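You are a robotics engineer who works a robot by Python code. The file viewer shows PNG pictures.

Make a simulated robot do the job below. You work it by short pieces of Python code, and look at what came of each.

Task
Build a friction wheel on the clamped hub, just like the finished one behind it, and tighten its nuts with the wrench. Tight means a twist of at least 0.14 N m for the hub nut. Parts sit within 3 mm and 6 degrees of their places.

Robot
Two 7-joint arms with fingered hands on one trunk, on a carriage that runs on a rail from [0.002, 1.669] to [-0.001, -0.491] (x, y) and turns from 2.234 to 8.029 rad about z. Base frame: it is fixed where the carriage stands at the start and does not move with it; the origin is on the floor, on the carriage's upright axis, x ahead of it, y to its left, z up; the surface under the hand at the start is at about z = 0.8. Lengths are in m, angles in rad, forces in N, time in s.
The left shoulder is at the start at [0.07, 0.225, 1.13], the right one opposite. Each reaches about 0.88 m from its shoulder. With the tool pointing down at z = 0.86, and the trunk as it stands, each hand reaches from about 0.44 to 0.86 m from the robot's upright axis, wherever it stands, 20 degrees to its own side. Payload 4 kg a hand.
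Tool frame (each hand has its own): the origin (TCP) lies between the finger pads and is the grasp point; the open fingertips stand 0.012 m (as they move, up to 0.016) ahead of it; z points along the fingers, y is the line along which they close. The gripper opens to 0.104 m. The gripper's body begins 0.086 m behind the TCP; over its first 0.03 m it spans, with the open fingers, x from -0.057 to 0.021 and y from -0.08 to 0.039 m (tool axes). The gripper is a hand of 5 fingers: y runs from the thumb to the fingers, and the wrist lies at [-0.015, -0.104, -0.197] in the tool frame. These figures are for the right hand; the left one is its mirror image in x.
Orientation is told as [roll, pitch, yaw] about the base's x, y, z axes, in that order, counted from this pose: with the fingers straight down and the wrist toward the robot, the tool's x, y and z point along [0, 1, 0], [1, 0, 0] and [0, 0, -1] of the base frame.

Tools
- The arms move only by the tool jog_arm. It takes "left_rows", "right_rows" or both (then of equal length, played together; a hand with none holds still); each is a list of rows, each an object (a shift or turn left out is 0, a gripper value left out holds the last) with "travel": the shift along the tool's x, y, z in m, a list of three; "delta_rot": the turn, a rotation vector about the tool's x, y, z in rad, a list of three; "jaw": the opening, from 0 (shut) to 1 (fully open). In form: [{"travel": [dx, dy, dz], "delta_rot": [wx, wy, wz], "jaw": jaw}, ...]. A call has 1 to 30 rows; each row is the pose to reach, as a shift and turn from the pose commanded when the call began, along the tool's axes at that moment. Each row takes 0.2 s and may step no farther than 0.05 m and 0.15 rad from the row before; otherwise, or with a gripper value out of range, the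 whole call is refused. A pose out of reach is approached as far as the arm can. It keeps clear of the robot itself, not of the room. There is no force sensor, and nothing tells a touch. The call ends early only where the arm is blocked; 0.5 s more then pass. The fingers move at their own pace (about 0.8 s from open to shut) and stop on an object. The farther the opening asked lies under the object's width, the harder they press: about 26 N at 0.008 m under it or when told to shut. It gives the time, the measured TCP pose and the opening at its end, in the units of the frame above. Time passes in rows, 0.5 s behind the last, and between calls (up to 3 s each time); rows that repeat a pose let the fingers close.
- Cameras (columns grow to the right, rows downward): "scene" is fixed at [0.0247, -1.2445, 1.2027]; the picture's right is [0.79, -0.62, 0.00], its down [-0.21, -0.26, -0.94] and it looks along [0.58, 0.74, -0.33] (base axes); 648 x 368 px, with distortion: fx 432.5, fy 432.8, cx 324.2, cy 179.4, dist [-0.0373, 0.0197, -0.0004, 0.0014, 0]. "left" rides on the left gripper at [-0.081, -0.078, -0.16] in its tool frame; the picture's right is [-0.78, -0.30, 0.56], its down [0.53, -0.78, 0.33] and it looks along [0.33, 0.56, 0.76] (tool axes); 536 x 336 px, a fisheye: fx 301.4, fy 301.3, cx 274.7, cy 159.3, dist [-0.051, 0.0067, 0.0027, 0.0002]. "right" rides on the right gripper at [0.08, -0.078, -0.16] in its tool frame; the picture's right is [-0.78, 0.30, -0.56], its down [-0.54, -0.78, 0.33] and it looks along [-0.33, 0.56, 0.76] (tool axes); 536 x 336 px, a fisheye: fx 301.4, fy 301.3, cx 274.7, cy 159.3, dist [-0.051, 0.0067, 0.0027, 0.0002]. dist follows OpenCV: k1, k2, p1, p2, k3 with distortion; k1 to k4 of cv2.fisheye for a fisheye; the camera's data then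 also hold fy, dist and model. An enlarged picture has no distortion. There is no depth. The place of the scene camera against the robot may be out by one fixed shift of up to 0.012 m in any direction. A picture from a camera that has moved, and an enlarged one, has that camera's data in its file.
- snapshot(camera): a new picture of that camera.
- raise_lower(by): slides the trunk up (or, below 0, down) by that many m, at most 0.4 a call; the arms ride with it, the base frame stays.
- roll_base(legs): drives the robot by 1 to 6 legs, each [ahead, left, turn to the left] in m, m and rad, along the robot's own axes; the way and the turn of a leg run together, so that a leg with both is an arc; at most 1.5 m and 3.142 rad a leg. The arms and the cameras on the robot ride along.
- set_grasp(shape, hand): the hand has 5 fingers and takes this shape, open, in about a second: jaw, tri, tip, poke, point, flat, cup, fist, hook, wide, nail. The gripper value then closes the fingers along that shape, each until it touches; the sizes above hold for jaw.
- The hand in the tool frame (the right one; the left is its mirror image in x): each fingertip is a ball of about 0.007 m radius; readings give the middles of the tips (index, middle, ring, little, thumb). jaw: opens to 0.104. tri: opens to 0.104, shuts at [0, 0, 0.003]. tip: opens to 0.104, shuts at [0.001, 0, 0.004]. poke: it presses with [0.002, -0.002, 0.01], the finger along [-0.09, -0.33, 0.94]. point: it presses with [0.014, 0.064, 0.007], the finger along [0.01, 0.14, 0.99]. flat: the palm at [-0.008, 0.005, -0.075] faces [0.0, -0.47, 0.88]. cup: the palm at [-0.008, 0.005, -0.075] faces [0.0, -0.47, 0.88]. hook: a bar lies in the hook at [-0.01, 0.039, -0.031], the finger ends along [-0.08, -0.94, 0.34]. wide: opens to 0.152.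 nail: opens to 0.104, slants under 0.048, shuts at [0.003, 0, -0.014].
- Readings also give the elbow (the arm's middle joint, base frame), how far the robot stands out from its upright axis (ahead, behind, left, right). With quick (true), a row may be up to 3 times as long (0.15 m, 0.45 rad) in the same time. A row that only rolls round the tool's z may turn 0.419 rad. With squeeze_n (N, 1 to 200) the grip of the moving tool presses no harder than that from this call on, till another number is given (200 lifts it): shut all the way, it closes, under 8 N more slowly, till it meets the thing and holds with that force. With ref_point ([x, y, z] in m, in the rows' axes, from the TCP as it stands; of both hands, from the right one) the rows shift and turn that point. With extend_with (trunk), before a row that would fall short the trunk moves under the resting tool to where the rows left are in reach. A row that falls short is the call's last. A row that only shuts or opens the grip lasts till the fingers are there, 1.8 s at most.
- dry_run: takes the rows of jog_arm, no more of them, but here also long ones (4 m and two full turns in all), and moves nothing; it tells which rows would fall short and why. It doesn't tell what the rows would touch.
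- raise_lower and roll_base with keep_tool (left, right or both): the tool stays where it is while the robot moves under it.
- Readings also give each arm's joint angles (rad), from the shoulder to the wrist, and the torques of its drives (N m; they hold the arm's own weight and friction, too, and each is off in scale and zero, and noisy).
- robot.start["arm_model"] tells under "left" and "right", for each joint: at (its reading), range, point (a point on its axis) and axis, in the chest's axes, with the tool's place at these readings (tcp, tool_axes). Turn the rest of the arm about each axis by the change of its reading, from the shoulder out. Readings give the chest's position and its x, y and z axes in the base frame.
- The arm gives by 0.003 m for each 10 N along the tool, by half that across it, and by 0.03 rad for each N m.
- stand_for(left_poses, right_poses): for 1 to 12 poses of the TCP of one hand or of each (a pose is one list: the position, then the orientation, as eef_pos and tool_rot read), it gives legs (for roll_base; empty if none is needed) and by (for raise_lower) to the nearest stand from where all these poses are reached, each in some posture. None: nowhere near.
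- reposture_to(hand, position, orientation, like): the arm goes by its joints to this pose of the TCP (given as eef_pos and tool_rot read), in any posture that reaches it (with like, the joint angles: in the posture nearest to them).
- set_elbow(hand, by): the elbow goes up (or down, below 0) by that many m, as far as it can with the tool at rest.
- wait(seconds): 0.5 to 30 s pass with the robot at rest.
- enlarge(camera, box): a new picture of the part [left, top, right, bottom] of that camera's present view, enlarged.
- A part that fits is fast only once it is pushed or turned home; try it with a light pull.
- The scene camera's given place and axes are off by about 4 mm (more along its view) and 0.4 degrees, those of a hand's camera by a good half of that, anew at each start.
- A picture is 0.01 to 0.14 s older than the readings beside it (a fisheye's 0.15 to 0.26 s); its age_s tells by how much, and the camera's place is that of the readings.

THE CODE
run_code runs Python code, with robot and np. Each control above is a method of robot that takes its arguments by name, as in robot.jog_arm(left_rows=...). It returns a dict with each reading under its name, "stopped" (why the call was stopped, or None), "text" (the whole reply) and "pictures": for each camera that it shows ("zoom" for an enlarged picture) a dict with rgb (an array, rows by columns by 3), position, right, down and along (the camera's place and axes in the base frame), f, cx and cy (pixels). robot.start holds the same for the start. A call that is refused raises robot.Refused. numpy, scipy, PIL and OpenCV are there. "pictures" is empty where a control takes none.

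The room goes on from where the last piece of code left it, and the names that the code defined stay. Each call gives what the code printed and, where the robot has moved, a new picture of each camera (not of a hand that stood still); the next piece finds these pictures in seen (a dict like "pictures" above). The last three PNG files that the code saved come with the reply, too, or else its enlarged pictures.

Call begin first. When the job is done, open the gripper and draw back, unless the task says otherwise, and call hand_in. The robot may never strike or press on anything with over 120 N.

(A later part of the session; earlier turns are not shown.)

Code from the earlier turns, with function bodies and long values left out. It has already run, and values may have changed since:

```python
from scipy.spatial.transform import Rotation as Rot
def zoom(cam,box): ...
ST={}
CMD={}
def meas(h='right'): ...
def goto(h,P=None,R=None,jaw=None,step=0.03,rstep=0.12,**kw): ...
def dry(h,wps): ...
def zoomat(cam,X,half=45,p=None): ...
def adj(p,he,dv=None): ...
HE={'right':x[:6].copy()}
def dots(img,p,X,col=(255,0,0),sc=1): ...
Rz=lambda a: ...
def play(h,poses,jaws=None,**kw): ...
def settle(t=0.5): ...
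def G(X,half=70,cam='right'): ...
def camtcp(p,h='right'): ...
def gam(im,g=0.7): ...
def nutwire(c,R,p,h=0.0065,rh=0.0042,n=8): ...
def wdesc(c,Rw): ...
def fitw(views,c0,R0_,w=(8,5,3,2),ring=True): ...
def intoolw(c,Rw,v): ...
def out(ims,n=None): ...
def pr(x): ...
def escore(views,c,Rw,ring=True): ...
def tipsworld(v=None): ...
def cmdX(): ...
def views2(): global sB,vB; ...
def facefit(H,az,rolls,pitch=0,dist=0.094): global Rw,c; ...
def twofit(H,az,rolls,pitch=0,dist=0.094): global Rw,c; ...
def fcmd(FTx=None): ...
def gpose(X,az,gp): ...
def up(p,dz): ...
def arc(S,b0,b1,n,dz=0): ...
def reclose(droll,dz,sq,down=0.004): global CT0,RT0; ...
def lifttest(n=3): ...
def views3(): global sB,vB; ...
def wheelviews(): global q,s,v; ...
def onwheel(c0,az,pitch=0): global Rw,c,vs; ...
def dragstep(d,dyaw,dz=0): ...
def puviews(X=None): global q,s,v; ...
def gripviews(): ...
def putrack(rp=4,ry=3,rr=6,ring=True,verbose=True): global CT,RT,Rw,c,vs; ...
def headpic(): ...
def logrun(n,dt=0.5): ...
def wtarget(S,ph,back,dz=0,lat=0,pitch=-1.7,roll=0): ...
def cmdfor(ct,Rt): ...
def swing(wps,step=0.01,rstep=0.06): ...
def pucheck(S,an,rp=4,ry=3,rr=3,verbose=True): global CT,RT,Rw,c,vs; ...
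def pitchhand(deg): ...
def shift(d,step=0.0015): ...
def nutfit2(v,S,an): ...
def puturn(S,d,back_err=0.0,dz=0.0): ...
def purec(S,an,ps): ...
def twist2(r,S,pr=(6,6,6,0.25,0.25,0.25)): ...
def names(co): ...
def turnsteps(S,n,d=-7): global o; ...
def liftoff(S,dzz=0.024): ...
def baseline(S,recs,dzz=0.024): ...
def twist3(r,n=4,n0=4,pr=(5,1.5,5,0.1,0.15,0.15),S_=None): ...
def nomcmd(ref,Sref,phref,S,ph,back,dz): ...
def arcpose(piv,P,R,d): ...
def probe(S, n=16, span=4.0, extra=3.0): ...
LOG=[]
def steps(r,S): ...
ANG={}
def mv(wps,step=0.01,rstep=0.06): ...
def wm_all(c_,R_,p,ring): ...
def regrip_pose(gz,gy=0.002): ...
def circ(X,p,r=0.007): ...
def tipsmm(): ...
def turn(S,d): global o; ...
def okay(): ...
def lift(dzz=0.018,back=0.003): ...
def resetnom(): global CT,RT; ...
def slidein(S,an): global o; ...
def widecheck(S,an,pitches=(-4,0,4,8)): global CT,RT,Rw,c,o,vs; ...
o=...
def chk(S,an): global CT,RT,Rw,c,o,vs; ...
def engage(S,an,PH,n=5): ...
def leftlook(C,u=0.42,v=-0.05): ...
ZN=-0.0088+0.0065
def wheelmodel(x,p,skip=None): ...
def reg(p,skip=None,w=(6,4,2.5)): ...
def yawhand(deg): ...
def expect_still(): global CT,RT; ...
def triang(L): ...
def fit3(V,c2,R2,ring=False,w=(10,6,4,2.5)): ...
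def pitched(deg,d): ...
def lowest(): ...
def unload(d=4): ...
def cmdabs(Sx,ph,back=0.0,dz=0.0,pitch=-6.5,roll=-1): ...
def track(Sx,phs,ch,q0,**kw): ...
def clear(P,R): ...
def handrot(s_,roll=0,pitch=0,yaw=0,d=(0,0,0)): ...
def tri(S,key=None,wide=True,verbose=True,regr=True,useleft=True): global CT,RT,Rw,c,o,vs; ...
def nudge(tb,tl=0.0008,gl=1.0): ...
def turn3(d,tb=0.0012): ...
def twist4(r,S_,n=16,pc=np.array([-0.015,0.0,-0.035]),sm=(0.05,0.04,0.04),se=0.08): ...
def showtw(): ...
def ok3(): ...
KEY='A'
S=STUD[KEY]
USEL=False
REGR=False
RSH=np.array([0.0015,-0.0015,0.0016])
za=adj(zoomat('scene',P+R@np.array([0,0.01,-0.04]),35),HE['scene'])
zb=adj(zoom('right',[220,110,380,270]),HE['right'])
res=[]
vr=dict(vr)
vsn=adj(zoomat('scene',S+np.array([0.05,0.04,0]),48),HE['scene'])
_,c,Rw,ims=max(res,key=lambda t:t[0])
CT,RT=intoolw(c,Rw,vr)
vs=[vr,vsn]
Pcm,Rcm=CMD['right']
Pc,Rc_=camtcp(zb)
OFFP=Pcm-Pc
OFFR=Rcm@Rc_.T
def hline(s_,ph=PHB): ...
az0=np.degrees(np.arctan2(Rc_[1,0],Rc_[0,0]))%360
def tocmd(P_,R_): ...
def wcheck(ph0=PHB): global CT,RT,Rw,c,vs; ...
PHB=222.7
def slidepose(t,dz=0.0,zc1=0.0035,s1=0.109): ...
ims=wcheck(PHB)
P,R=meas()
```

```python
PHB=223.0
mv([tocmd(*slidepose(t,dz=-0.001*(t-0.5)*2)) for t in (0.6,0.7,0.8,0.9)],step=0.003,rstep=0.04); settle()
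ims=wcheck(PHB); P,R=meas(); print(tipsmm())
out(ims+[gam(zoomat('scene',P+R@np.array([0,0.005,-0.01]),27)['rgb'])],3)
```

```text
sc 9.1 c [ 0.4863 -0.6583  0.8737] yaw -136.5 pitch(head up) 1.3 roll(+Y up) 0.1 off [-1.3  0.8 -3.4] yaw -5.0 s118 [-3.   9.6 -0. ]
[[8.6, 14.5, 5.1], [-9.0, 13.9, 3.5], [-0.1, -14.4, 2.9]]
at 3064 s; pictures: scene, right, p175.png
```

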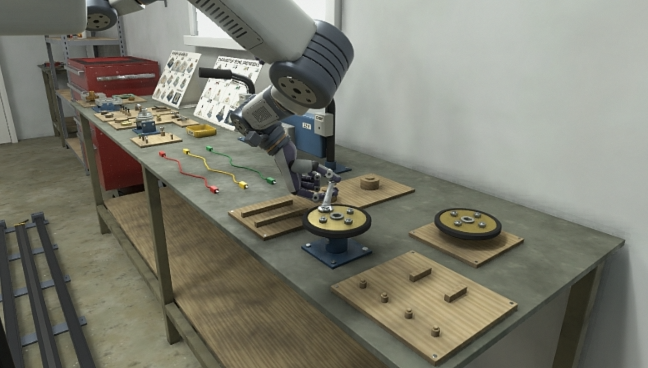

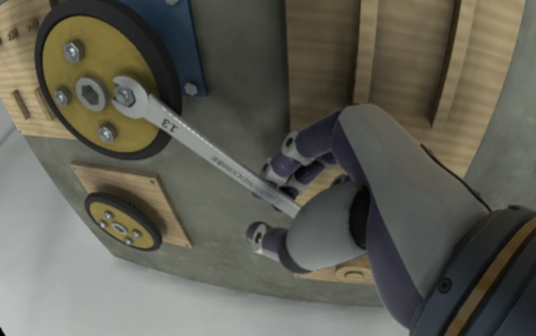

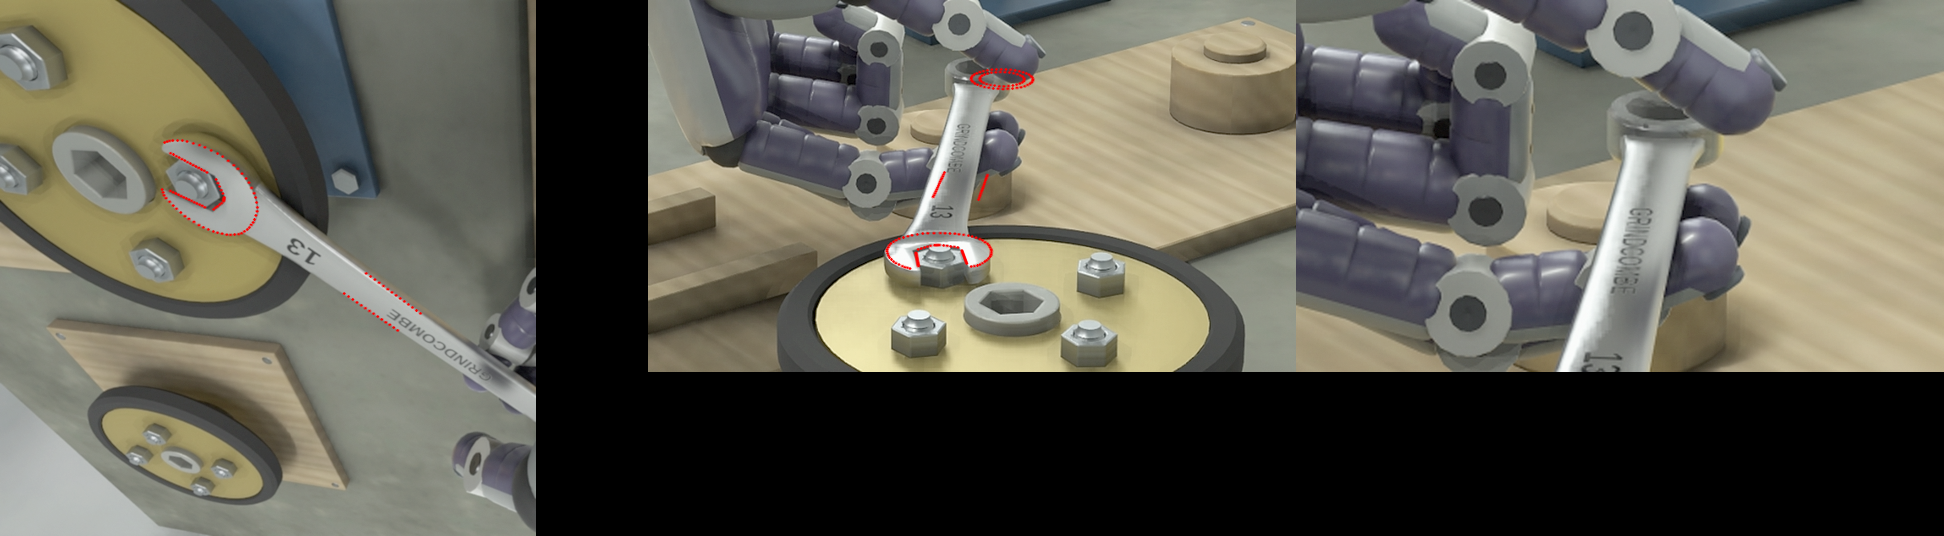

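```python
SG=0.118
P,R=meas(); ct,Rt=wtarget(S,227,0.0005,0.0,0,0.5,0); CT=R.T@(ct-P+RSH); RT=R.T@Rt
tri(S,KEY,wide=False,regr=True,useleft=False); print(CT)
vr=o['V'][0]; zz=G(S,35); zz=dict(zz); zz['position']=vr['position']
out(o['ims']+[dots(gam(zz['rgb']),zz,nutwire(S+[0,0,ZN],Rz(np.radians(23.7)),zz)[0])],3)
```

```text
back 1.2 lat -0.0 z -0.5 (low 0.8) phi 225.8 pitch -0.5 roll 0.3 sc [2.94 2.91] grip [-3.5  6.7 -5.4] yaw -2.3 hp -1.7 dsn [-0.1  0.   0. ] rsh [-0.1 -1.3  1.3]
[ 0.1145  0.0068 -0.0082]
at 3064 s; pictures: p176.png
```

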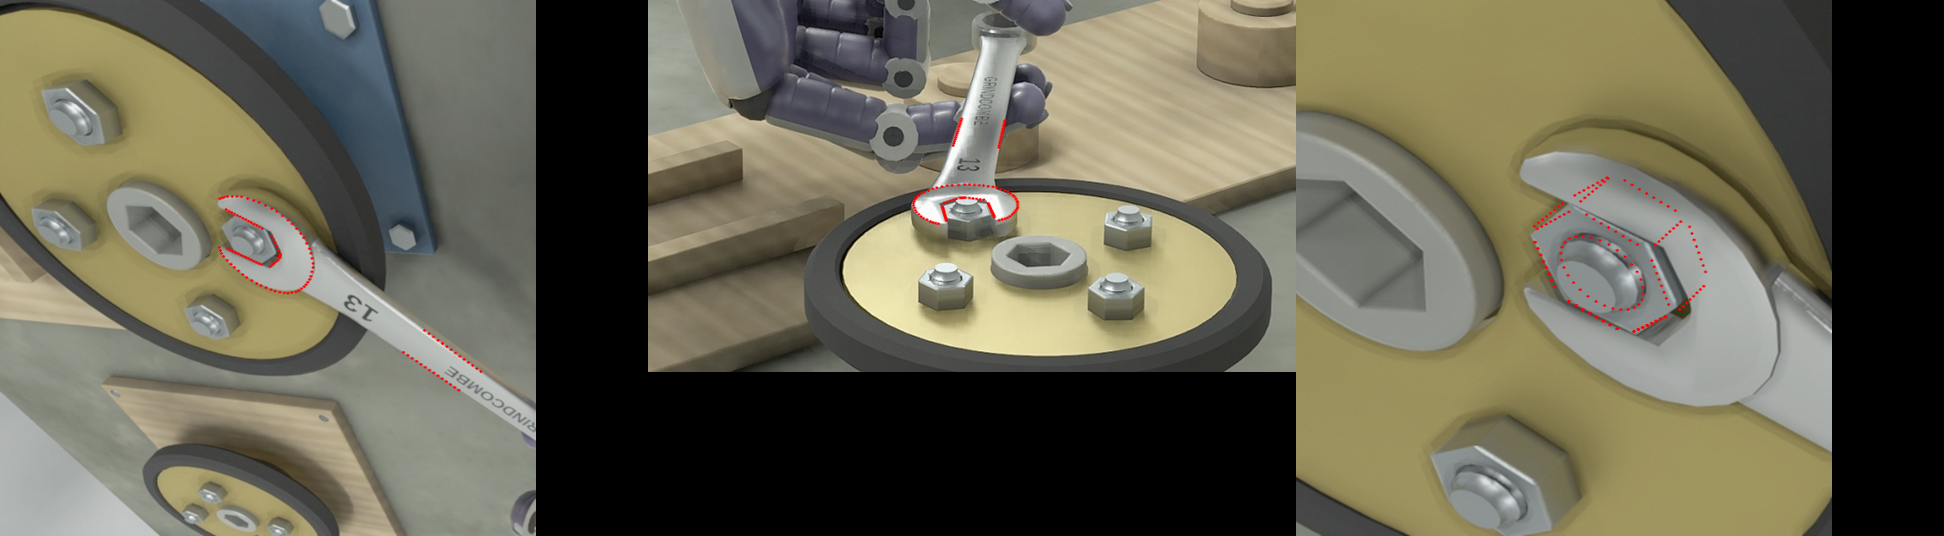

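```python
import inspect
print(PHB,SG,KEY,S,REGR,USEL,ANG)
print(CMD['right'][0],meas()[0],tipsmm(),ST['right_opening'] if 'right_opening' in ST else [k for k in ST])
o=tri(S,KEY,wide=False,regr=REGR,useleft=USEL)
out(o['ims']+gripviews(),3)
```

```text
223.0 0.118 A [ 0.4876 -0.6591  0.877 ] False False {'A': np.float64(23.734945124539305), 'B': np.float64(16.819195201883783), 'C': np.float64(54.78376998504478), 'D': 2.6}
[ 0.5764 -0.5749  0.8759] [ 0.5725 -0.5795  0.8816] [[8.6, 14.5, 5.1], [-9.0, 13.9, 3.5], [-0.1, -14.4, 2.9]] 0.0127
back -0.0 lat 0.1 z -1.7 (low -0.6) phi 226.4 pitch -1.2 roll 0.6 sc [2.91 2.98] grip [-3.3  6.5 -5.5] yaw -1.6 hp -2.3 dsn [ 0.1 -0.1  0.1] rsh [ 1.1 -1.1  1.4]
at 3064 s; pictures: p177.png
```

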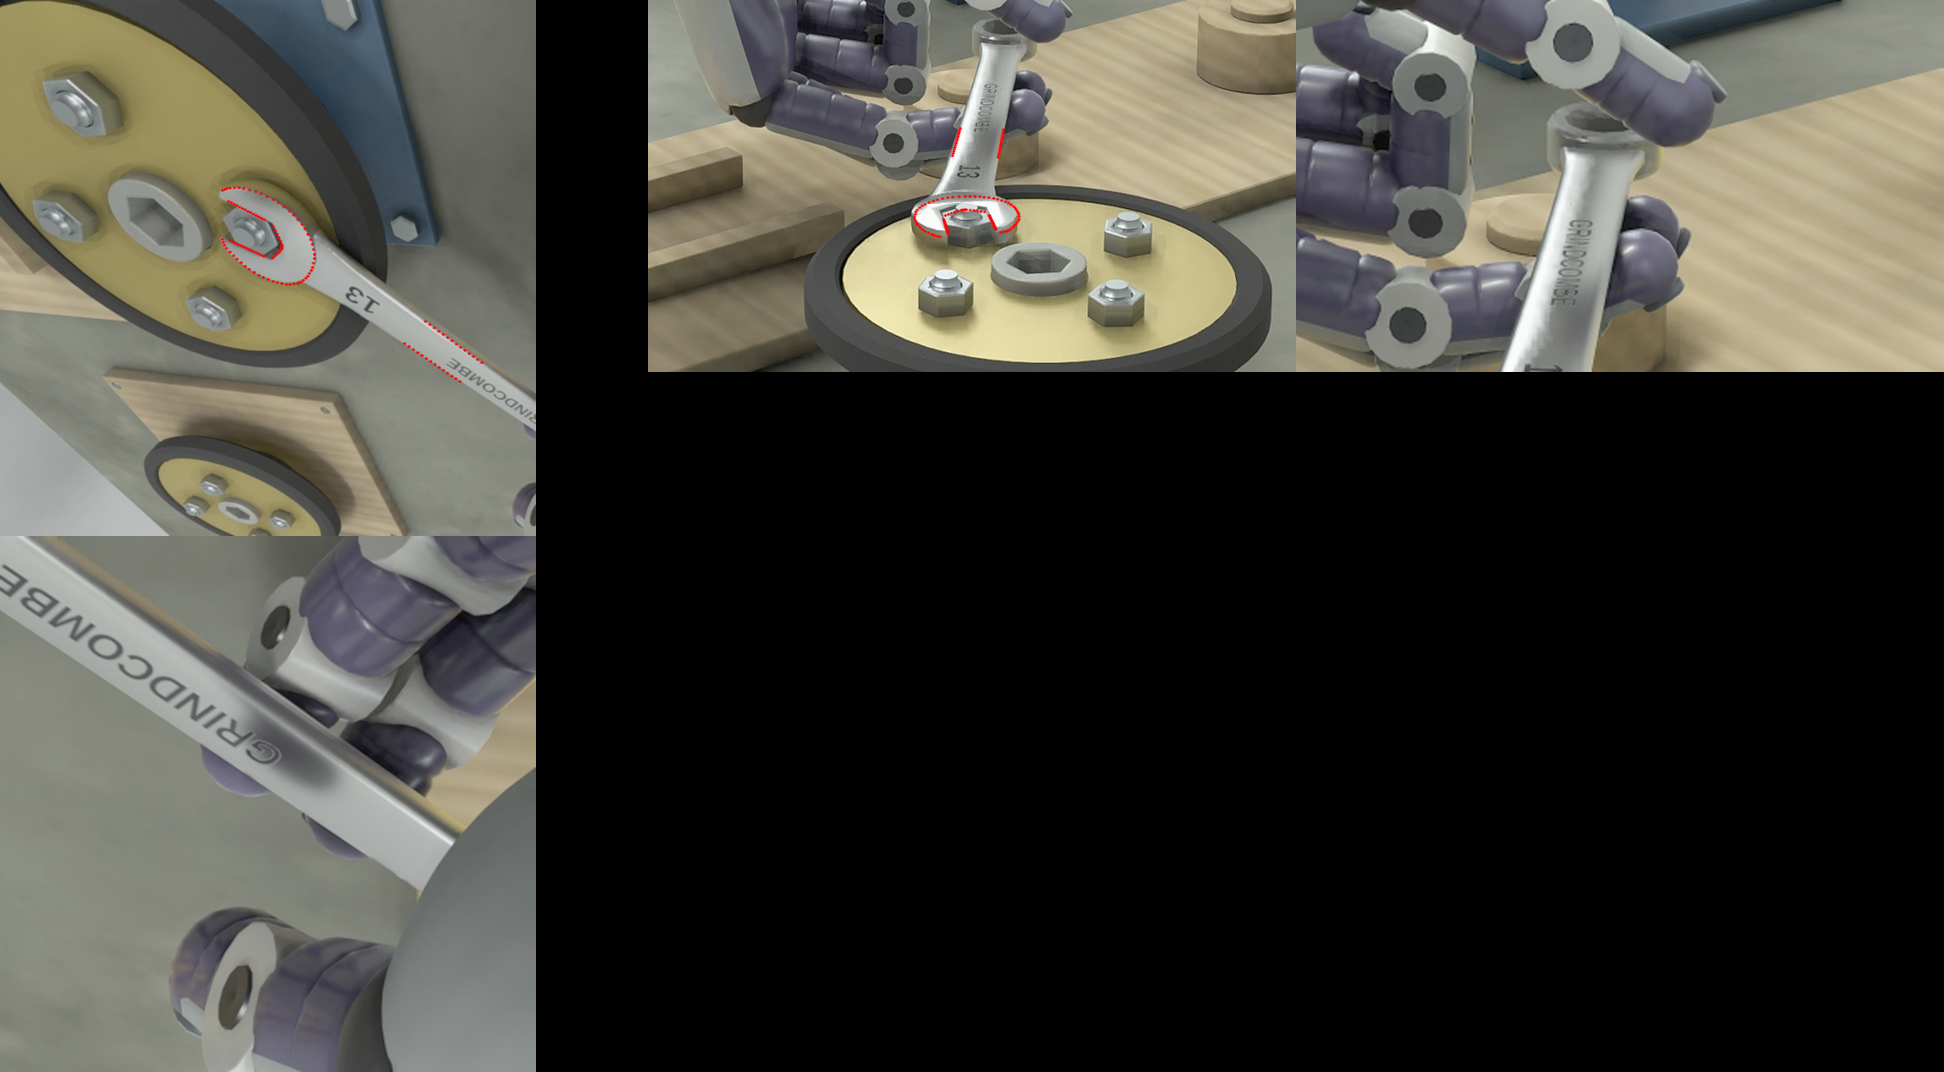

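```python
print(OFFP,Rot.from_matrix(OFFR).as_rotvec().round(3))
P,R=meas(); print(P,R.round(3),clear(P,R))
Pc,Rc=camtcp(vs[0]); print(Pc, CMD['right'][0]-P)
print(ST['right_joint torques'],ST['right_joint angles'])
print(len(LOG), LOG[-1] if not isinstance(LOG[-1],dict) else list(LOG[-1].keys()))
out([gam(zoomat('scene',P+np.array([0.01,0.02,-0.02]),40)['rgb']),gam(zoomat('left',P+np.array([0.01,0.02,-0.02]),60)['rgb'])],2)
```

```text
[ 0.0047  0.0032 -0.0013] [ 0.001 -0.006 -0.002]
[ 0.5725 -0.5795  0.8816] [[-0.663 -0.155  0.733]
 [-0.749  0.12  -0.652]
 [ 0.013 -0.981 -0.195]] {'wheel': np.float64(63.0), 'ped': np.float64(14.0), 'model': np.float64(205.0), 'low': np.float64(0.855)}
[ 0.57   -0.5787  0.878 ] [ 0.0039  0.0046 -0.0057]
[12.44, 1.59, 4.3, 3.54, -0.7, -0.46, -0.15] [0.745, 0.539, -1.473, 1.489, 0.279, -1.649, -0.909]
83 ['position', 'right', 'down', 'along', 'f', 'cx', 'cy', 'age_s', 'tcp', 'cmd']
at 3064 s; pictures: p178.png
```

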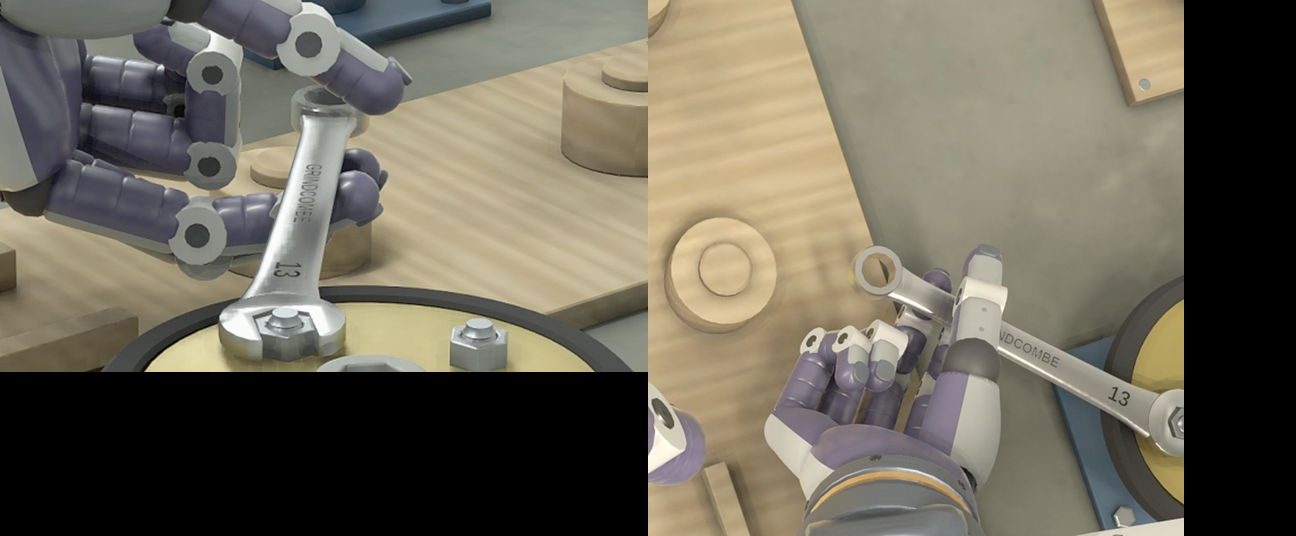

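```python
def slideback(d,dz=0):
    P,R=CMD['right']; h_=R[:,2].copy(); h_[2]=0; h_/=np.linalg.norm(h_)
    mv([(P-h_*d+np.array([0,0,dz]),R)],step=0.001); settle(); expect_still(); return tri(S,KEY,wide=False,regr=REGR,useleft=USEL)
o=slideback(0.0045,-0.0005)
ims=o['ims'][:2]
if abs(o['back'])<0.003 and o['grip'][2]<0.001:
    o=slideback(0.004,-0.0003)
out(ims+gripviews()+o['ims'][:2],3)
```

```text
back 1.3 lat -0.2 z -0.6 (low 0.7) phi 227.4 pitch -0.4 roll 0.4 sc [2.91 2.92] grip [-3.3  6.6 -4.8] yaw -0.9 hp -1.4 dsn [ 0.  -0.   0.1] rsh [ 1.3 -1.4  1.3]
back 0.0 lat -0.3 z -0.0 (low 1.2) phi 227.4 pitch -1.0 roll 0.6 sc [2.96 3.  ] grip [-2.   4.9 -0.3] yaw -0.7 hp -1.8 dsn [ 0. -0.  0.] rsh [ 1.4 -1.4  1.5]
at 3067 s; pictures: scene, right, p179.png
```

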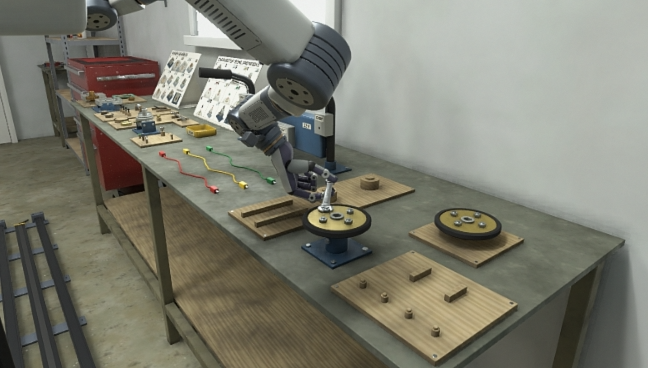

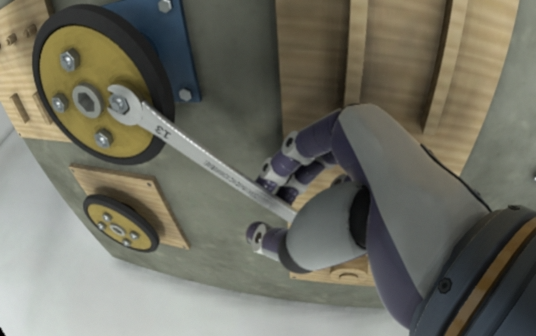

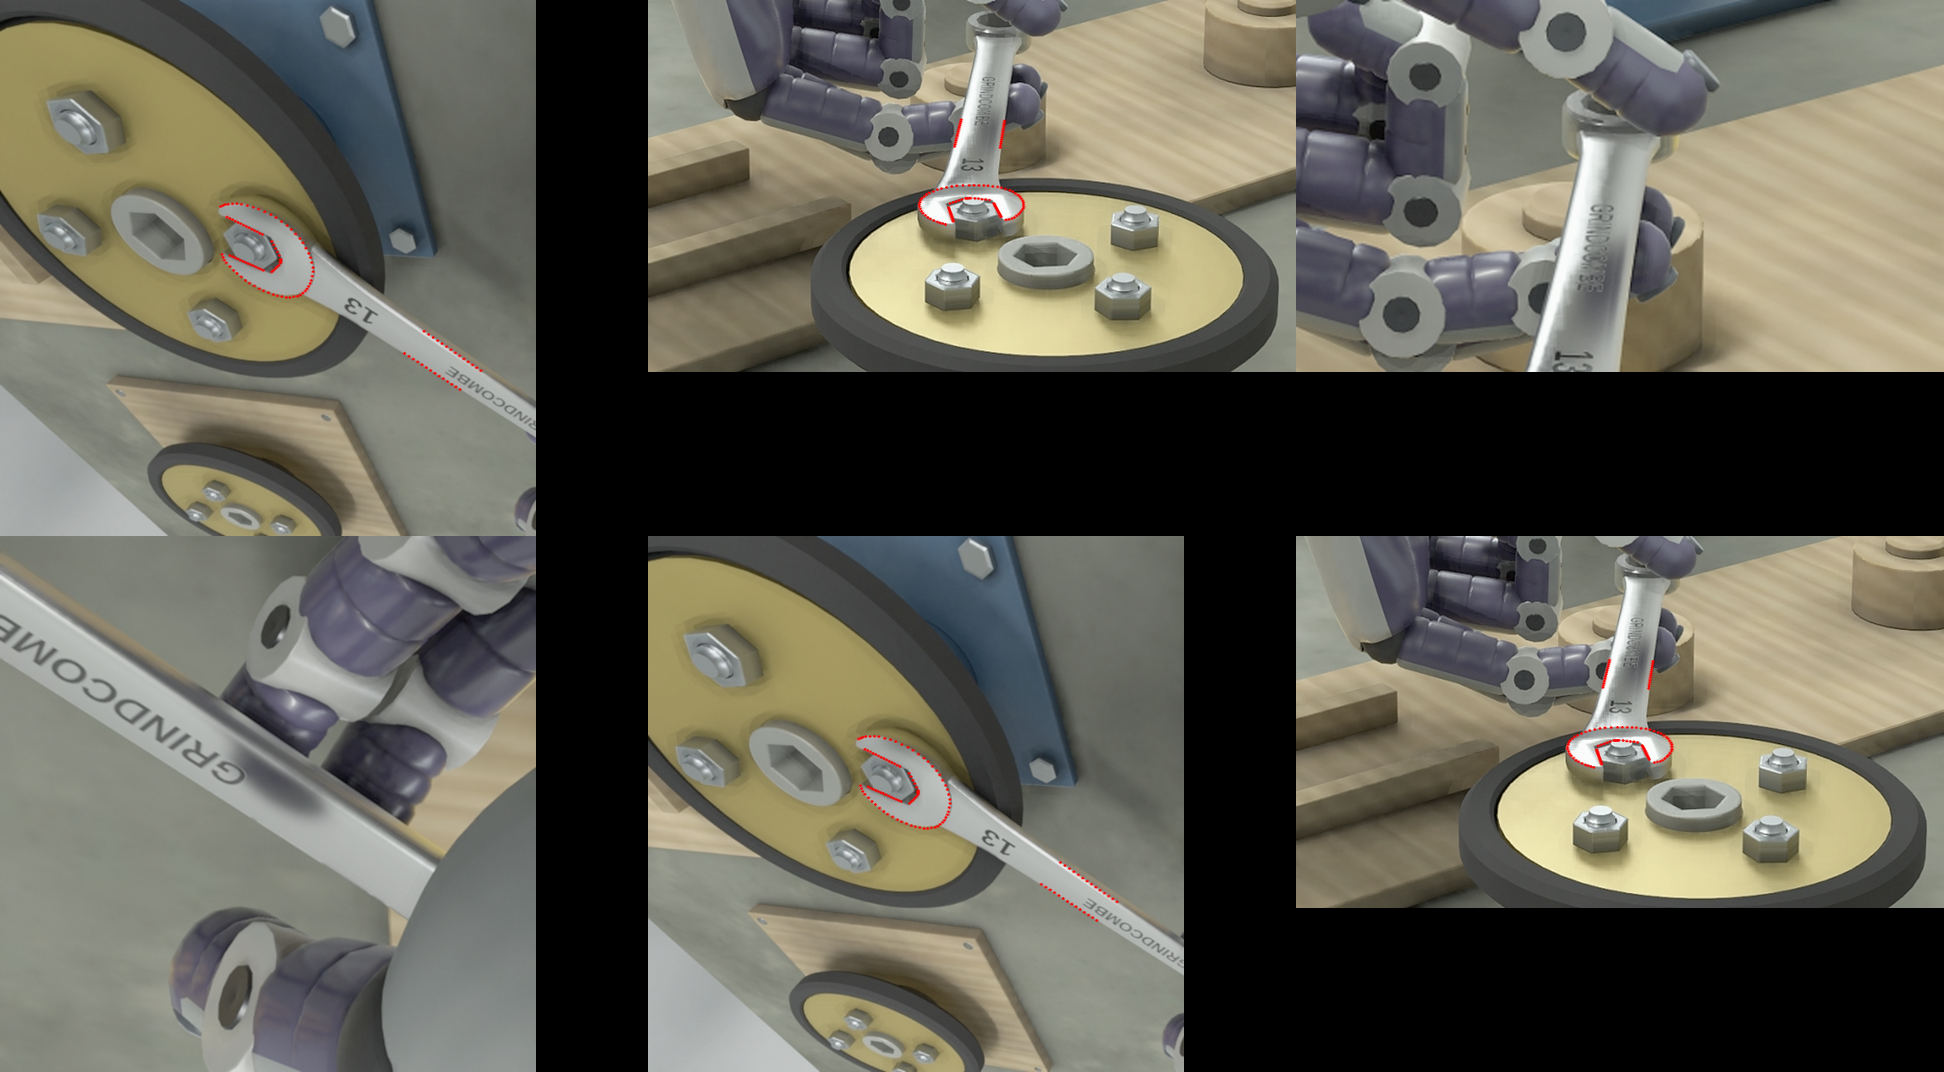

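```python
o=slideback(0.003,-0.0007)
print(tipsmm())
out(o['ims'][:2]+gripviews()+[gam(zoomat('left',meas()[0],30)['rgb'])],3)
```

```text
back 1.5 lat 0.0 z -0.5 (low 0.9) phi 227.6 pitch -0.3 roll 0.4 sc [2.94 2.98] grip [-2.4  3.9  0.6] yaw -0.7 hp -1.3 dsn [-0.1 -0.  -0.1] rsh [ 2.1 -1.4  2.1]
[[8.6, 14.5, 5.1], [-9.0, 13.9, 3.5], [-0.1, -14.4, 2.9]]
at 3069 s; pictures: scene, p180.png
```

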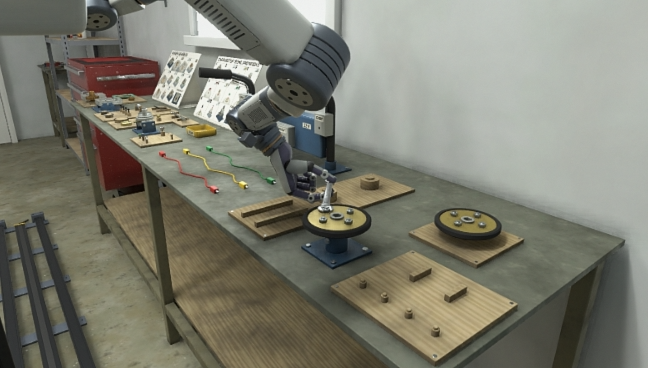

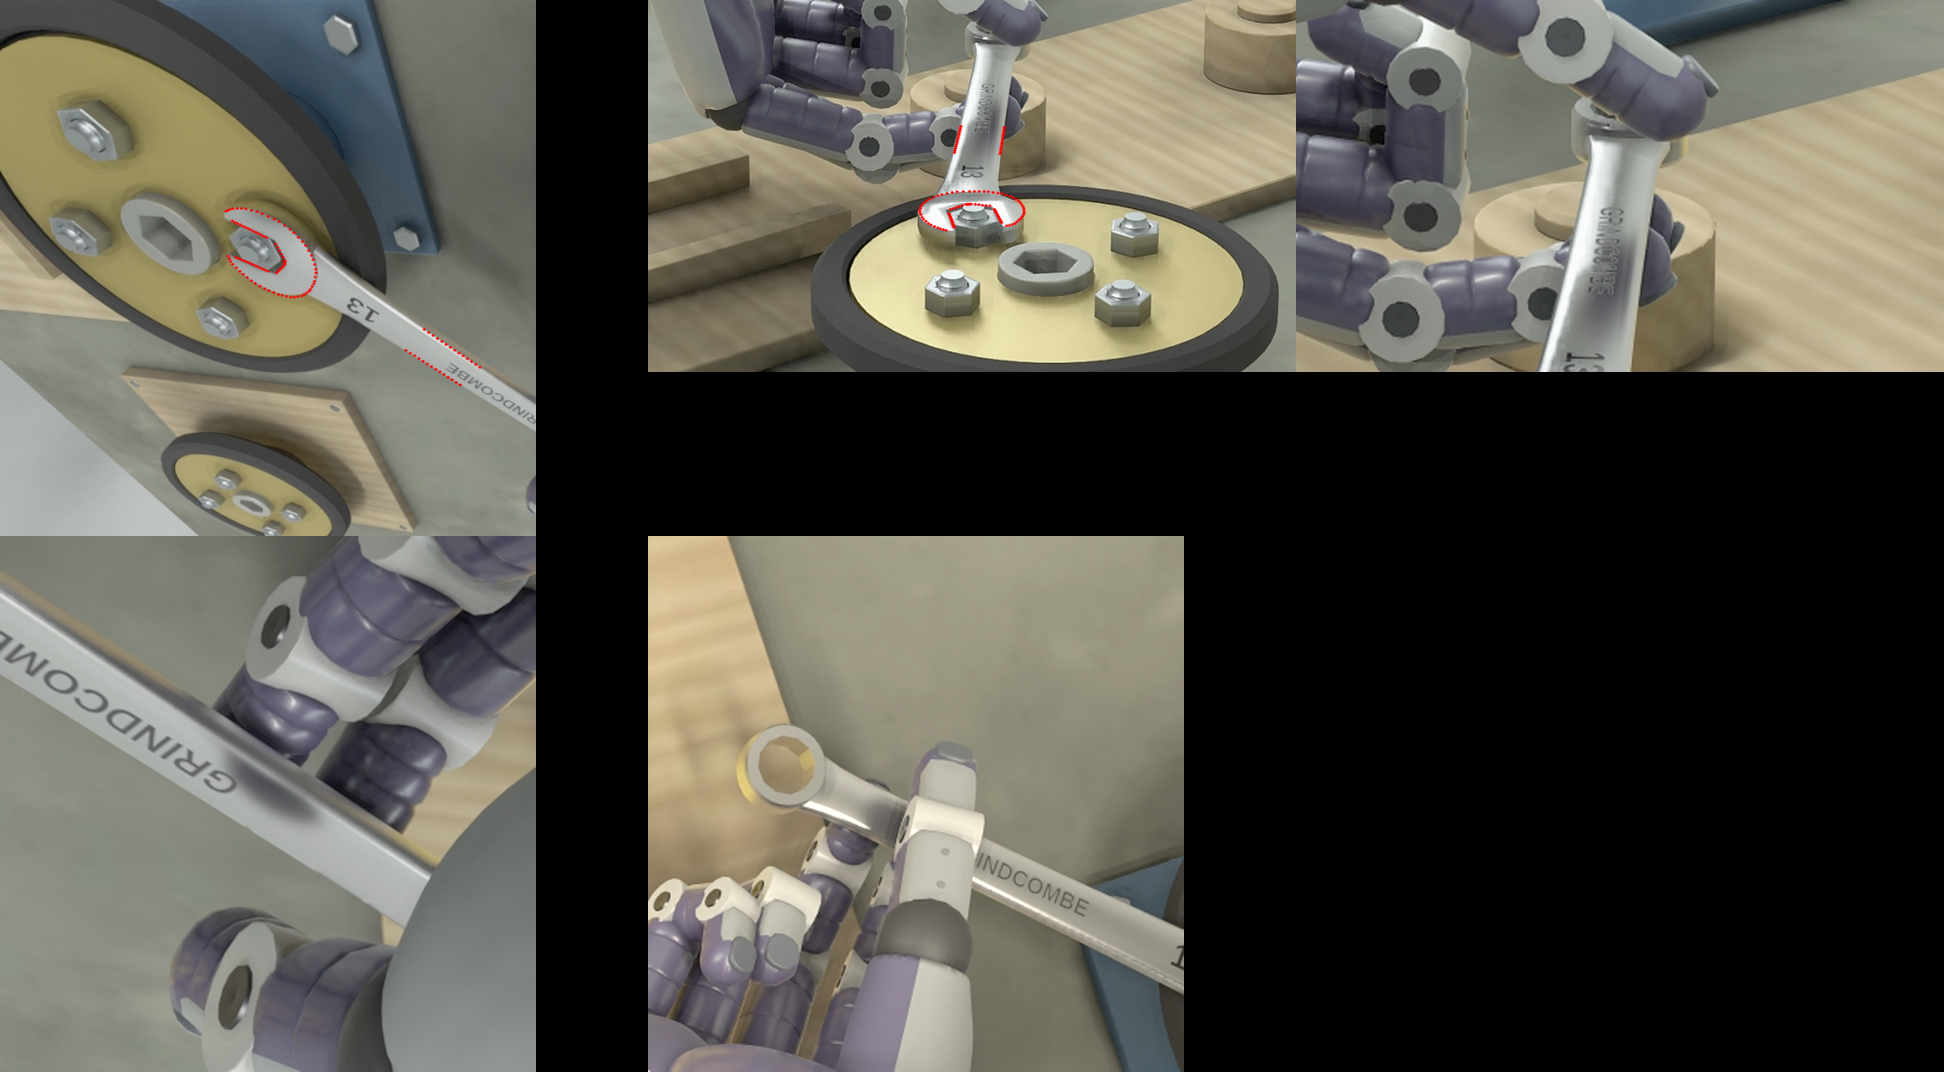

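```python
o=slideback(0.0025,-0.0003)
print(tipsmm())
out(o['ims'][:2]+gripviews()+[gam(zoomat('left',meas()[0],30)['rgb'])],3)
```

```text
back 1.1 lat -0.2 z -0.6 (low 0.7) phi 227.5 pitch -0.3 roll 0.4 sc [2.92 2.98] grip [-3.3  3.4  4.1] yaw -0.8 hp -1.4 dsn [ 0.1 -0.   0.1] rsh [ 1.2 -1.4  0.8]
[[8.6, 14.5, 5.1], [-9.0, 13.9, 3.5], [-0.1, -14.4, 2.9]]
at 3070 s; pictures: scene, right, p181.png
```

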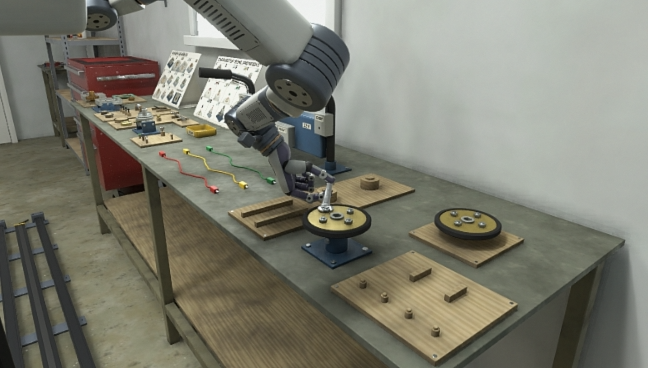

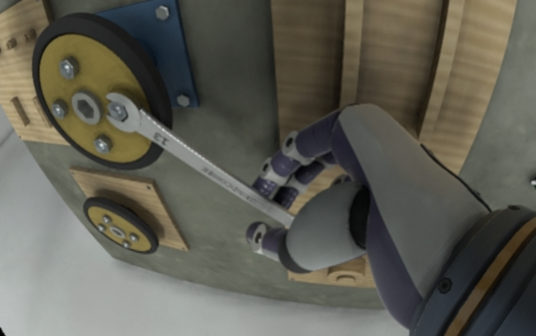

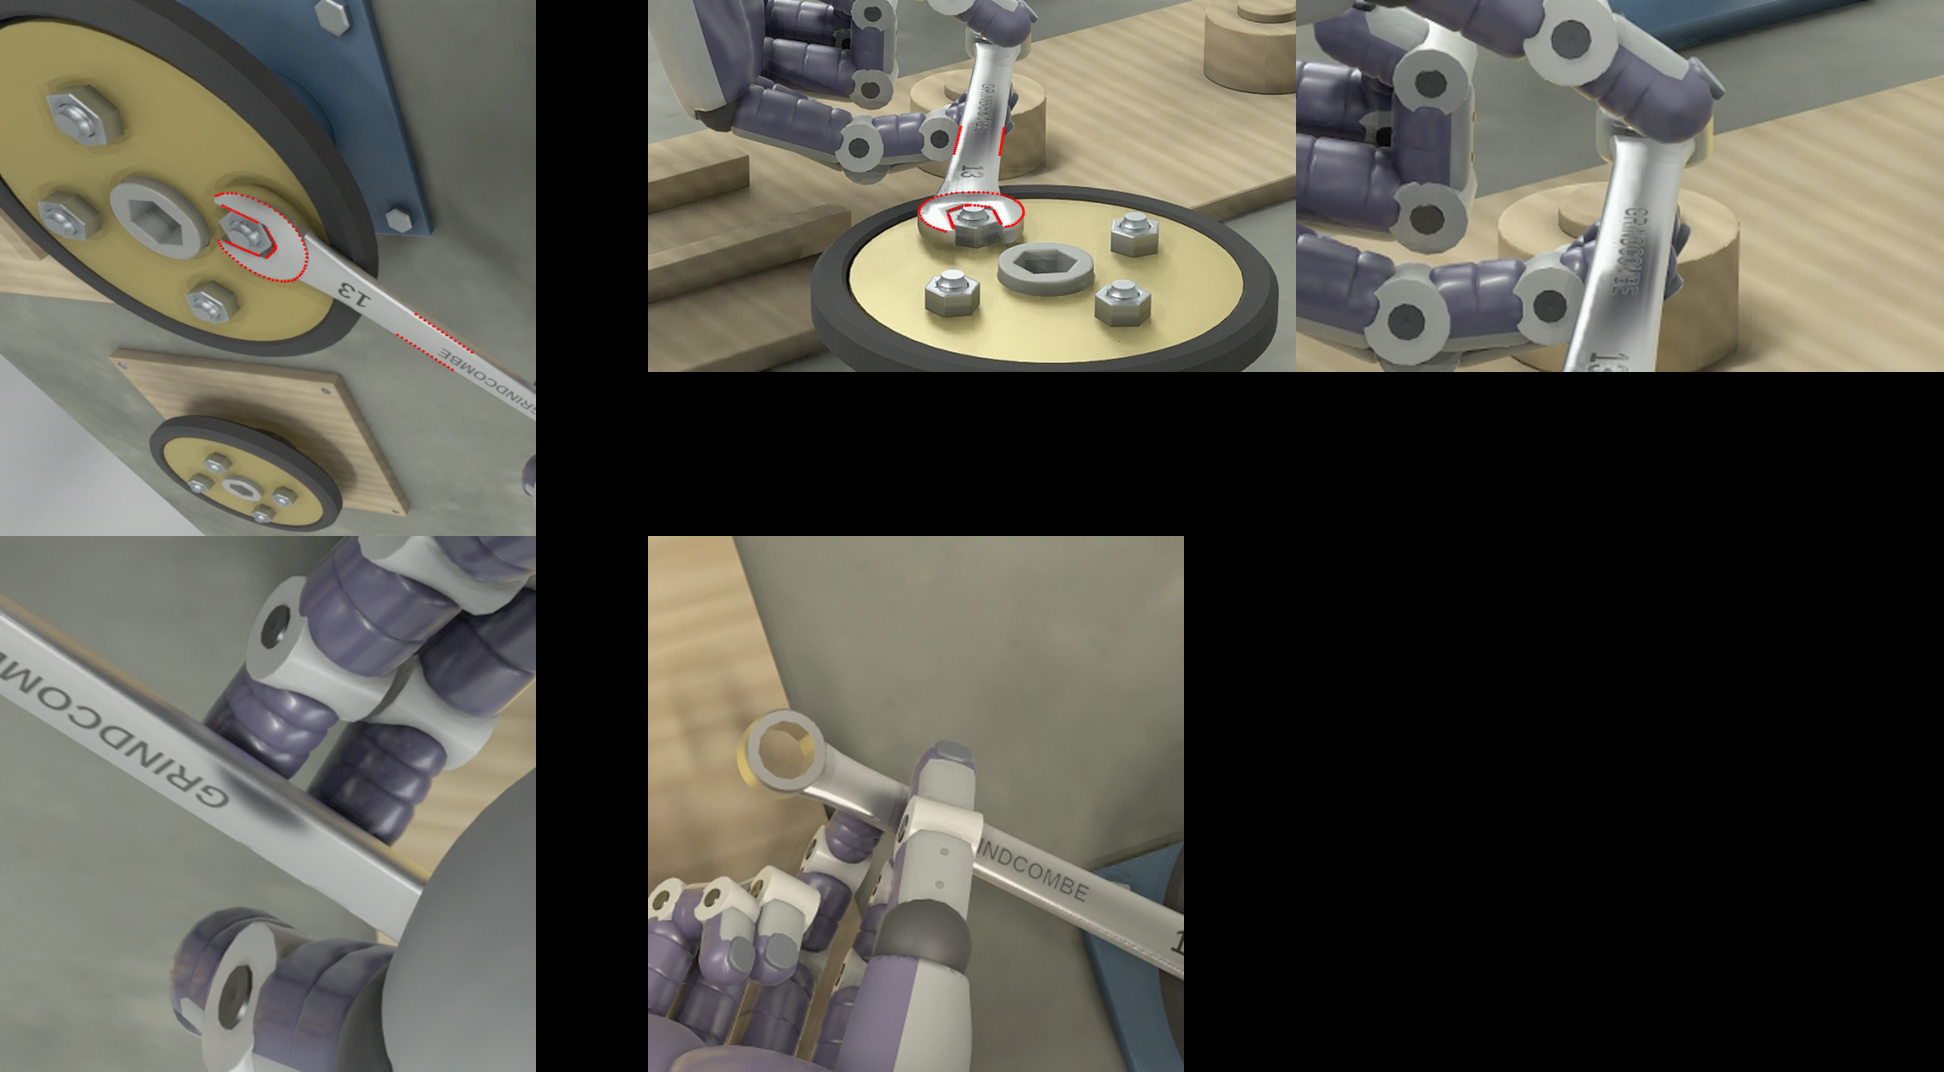

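```python
import linecache,re
hits=[]
for k,v in list(linecache.cache.items()):
    try:
        lines=v[2]
    except Exception: continue
    if 'site-packages' in k or '/lib/' in k: continue
    for l in lines:
        if 'squeeze_n' in l: hits.append((k,l.strip()[:220]))
print(len(hits))
for h in hits[-25:]: print(h)
```

```text
43
('code96', "goto('right',jaw=0.0,squeeze_n=5); settle(); print(ST['right_opening'],ST['right_fingertips'][0],ST['right_fingertips'][4],err()[0])")
('code153', "goto('right',jaw=0.0,squeeze_n=15); settle(); print(ST['right_opening'],ST['right_fingertips']); v1=G(PW+[0,-0.04,0],110); s1=adj(zoomat('scene',PW,75),HE['scene'])")
('code162', "goto('right',jaw=0.0,squeeze_n=5); settle(); print(ST['right_opening'],ST['right_fingertips']); ims+=wpics(); sheet(ims,'p9.png',3)")
('code163', "goto('right',jaw=0.0,squeeze_n=5); settle(); print(ST['right_opening'],ST['right_fingertips']); ims+=wpics(); sheet(ims,'p10.png',3); print(best(G(WC,60))[0])")
('code164', "goto('right',jaw=0.0,squeeze_n=5); settle(); im=pinchpic(); ims.append(gam(im)); print(k+1,sepm(im),ST['right_opening'],ST['right_fingertips'][0],ST['right_fingertips'][4],best(G(WC,60))[0])")
('code165', "goto('right',jaw=0.0,squeeze_n=5); settle(); ims=[gam(pinchpic())]; print(ST['right_opening'])")
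('code165', "goto('right',jaw=0.0,squeeze_n=9); settle(); ims.append(gam(pinchpic())); print(ST['right_opening'])")
('code170', "goto('right',jaw=0.0,squeeze_n=4); settle(); ims+=gpics(); PG=best(G(Pg,55)); print(PG[0])")
('code197', "goto('right',jaw=0.17); goto('right',jaw=0.0,squeeze_n=4); settle(); P,R=best(G(Pg,70)); print('TCP',P,ST['right_opening'],np.array(ST['right_fingertips'])[[0,1,4]].tolist())")
('code202', "goto('right',jaw=0.0,squeeze_n=sq); settle(); P,R=best(G(Pg,70)); print('TCP',P,ST['right_opening'],np.array(ST['right_fingertips'])[[0,4]].tolist())")
('code206', "goto('right',jaw=0.15); settle(); goto('right',jaw=0.0,squeeze_n=sq); settle(); P,R=best(G(Pg,70)); print('TCP',P,ST['right_opening'],np.array(ST['right_fingertips'])[[0,1,4]].tolist())")
('code207', "goto('right',jaw=0.0,squeeze_n=sq); settle(); P,R=best(G(PW,70)); print('TCP',P,rpyof(R).round(3),ST['right_opening'],np.array(ST['right_fingertips'])[[0,1,4]].tolist())")
('code243', "trunk(-0.0035); goto('right',jaw=0.095,squeeze_n=200); settle()")
('code273', "goto('right',jaw=0.0,squeeze_n=4); settle(1.0); ims=wonblocks(c,264.5)[1:]; report(vs[0]); CT0,RT0=CT.copy(),RT.copy(); print(tipsworld(vs[0]).round(4))")
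('code275', "goto('right',jaw=0.0,squeeze_n=sq); settle(1.0); wonblocks(c,np.degrees(np.arctan2(Rw[1,0],Rw[0,0]))); report(vs[0]); CT0,RT0=CT.copy(),RT.copy(); print(tipsworld(vs[0]).round(4),rpyof(meas()[1]).round(3))")
('code276', "trunk(-0.004); goto('right',jaw=0.2,squeeze_n=200); settle()")
('code277', "goto('right',jaw=0.12); settle(); goto('right',jaw=0.0,squeeze_n=6); settle(1.5); print(ST['right_opening'],(np.array(ST['right_fingertips'])[[0,1,4]]*1000).round(1).tolist())")
('code281', "goto('right',jaw=0.032,squeeze_n=200); settle(1.0); ims=views3(); print(ST['right_opening'],(np.array(ST['right_fingertips'])[[0,1,4]]*1000).round(1).tolist())")
('code283', "goto('right',jaw=0.0,squeeze_n=6); settle(3.0); ims=views3(); print(ST['right_opening'])")
('code289', "goto('right',jaw=0.06,squeeze_n=200); settle(1.5); ims=wheelviews(); print(camtcp(q)[0],meas()[0],ST['right_opening'],(np.array(ST['right_fingertips'])[[0,1,4]]*1000).round(1).tolist()); print(out(ims,2))")
('code294', "trunk(-0.0006); goto('right',jaw=0.23); settle(); goto('right',jaw=0.0,squeeze_n=5); settle(1.0); print(ST['right_opening'])")
('code297', "trunk(-0.0015); settle(); goto('right',jaw=0.22,squeeze_n=200); settle(); goto('right',jaw=0.33); settle(); ims=onwheel(c,221.2,1.5)")
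('code302', "goto('right',jaw=0.0,squeeze_n=18); settle(1.0); print(ST['right_opening'],(np.array(ST['right_fingertips'])[[0,1,4]]*1000).round(1).tolist())")
('code305', "goto('right',jaw=0.0,squeeze_n=200)")
('code429', "if 'squeeze_n' in l: hits.append((k,l.strip()[:220]))")
at 3070 s; pictures: none, as the robot has not moved
```

```python
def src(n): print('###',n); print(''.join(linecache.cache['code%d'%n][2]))
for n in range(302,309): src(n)
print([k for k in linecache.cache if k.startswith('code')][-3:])
```

```text
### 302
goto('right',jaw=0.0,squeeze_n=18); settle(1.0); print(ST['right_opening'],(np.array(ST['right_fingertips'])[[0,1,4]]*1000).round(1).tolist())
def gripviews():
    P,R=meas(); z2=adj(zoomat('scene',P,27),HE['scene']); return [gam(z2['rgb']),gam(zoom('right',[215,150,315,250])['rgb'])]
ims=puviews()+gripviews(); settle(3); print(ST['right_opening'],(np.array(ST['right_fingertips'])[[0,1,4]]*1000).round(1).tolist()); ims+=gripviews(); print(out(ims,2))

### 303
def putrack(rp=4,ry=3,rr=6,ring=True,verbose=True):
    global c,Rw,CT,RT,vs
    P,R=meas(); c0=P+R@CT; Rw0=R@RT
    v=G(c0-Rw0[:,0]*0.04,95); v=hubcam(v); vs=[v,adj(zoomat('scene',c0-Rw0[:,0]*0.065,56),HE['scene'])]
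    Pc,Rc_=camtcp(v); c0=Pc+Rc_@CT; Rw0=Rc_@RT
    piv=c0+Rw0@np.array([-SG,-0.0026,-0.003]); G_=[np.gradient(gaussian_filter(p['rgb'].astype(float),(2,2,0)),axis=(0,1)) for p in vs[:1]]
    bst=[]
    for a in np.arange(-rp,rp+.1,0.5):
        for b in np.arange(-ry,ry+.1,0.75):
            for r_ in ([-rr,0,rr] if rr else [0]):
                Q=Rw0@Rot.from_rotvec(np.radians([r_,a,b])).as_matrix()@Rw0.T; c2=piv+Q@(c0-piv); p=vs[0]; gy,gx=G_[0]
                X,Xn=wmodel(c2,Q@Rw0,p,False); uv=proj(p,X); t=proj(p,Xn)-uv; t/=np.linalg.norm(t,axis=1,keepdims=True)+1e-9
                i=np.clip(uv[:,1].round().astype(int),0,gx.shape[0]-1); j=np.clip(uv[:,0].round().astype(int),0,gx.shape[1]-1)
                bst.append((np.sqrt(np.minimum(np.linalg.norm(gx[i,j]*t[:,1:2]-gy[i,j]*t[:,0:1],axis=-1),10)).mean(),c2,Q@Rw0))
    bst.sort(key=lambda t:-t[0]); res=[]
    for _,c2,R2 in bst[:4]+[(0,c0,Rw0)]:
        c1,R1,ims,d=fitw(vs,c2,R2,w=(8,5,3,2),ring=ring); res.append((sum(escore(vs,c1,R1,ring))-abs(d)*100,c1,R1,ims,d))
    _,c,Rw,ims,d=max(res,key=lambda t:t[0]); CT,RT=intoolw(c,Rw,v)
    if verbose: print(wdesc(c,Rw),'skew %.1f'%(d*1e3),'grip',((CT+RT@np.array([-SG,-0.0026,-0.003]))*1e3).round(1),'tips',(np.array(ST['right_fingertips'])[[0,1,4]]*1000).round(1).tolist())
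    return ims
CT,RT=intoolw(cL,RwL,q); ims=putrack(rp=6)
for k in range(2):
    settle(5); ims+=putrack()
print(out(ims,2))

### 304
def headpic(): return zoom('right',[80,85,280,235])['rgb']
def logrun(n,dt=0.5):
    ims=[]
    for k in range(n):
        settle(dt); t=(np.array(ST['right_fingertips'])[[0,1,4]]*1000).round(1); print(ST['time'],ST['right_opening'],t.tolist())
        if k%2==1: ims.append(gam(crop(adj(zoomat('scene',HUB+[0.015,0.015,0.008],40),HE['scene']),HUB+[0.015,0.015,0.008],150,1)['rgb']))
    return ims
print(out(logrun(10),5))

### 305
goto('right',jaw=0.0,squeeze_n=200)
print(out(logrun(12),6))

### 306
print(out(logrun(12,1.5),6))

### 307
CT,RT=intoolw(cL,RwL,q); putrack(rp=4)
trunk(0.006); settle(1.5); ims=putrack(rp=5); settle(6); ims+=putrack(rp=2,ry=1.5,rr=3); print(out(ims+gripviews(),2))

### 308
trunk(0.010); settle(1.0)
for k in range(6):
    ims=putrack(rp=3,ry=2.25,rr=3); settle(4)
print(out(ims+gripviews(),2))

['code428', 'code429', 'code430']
at 3070 s; pictures: none, as the robot has not moved
```

```python
P,R=CMD['right']
play('right',[(P+[0,0,-0.0007],R)]*2,jaws=[0.09,0.09]); 
goto('right',jaw=0.0,squeeze_n=200); settle(0.5)
print(tipsmm(),ST['right_opening'])
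o=tri(S,KEY,wide=True,regr=REGR,useleft=USEL)
out(o['ims'][:2]+gripviews()+[gam(zoomat('left',meas()[0],30)['rgb'])],3)
```

```text
[[6.6, 7.2, 4.3], [-8.4, 5.8, 2.0], [0.3, -6.0, 2.2]] 0.0001
back 0.6 lat -0.0 z -0.9 (low -0.0) phi 226.6 pitch -2.6 roll -2.1 sc [2.89 3.05] grip [-3.2 -1.6  5.3] yaw -1.2 hp -3.9 dsn [ 0.1 -0.   0.1] rsh [ 1.1 -1.4  0.8]
at 3073 s; pictures: scene, right, p182.png
```

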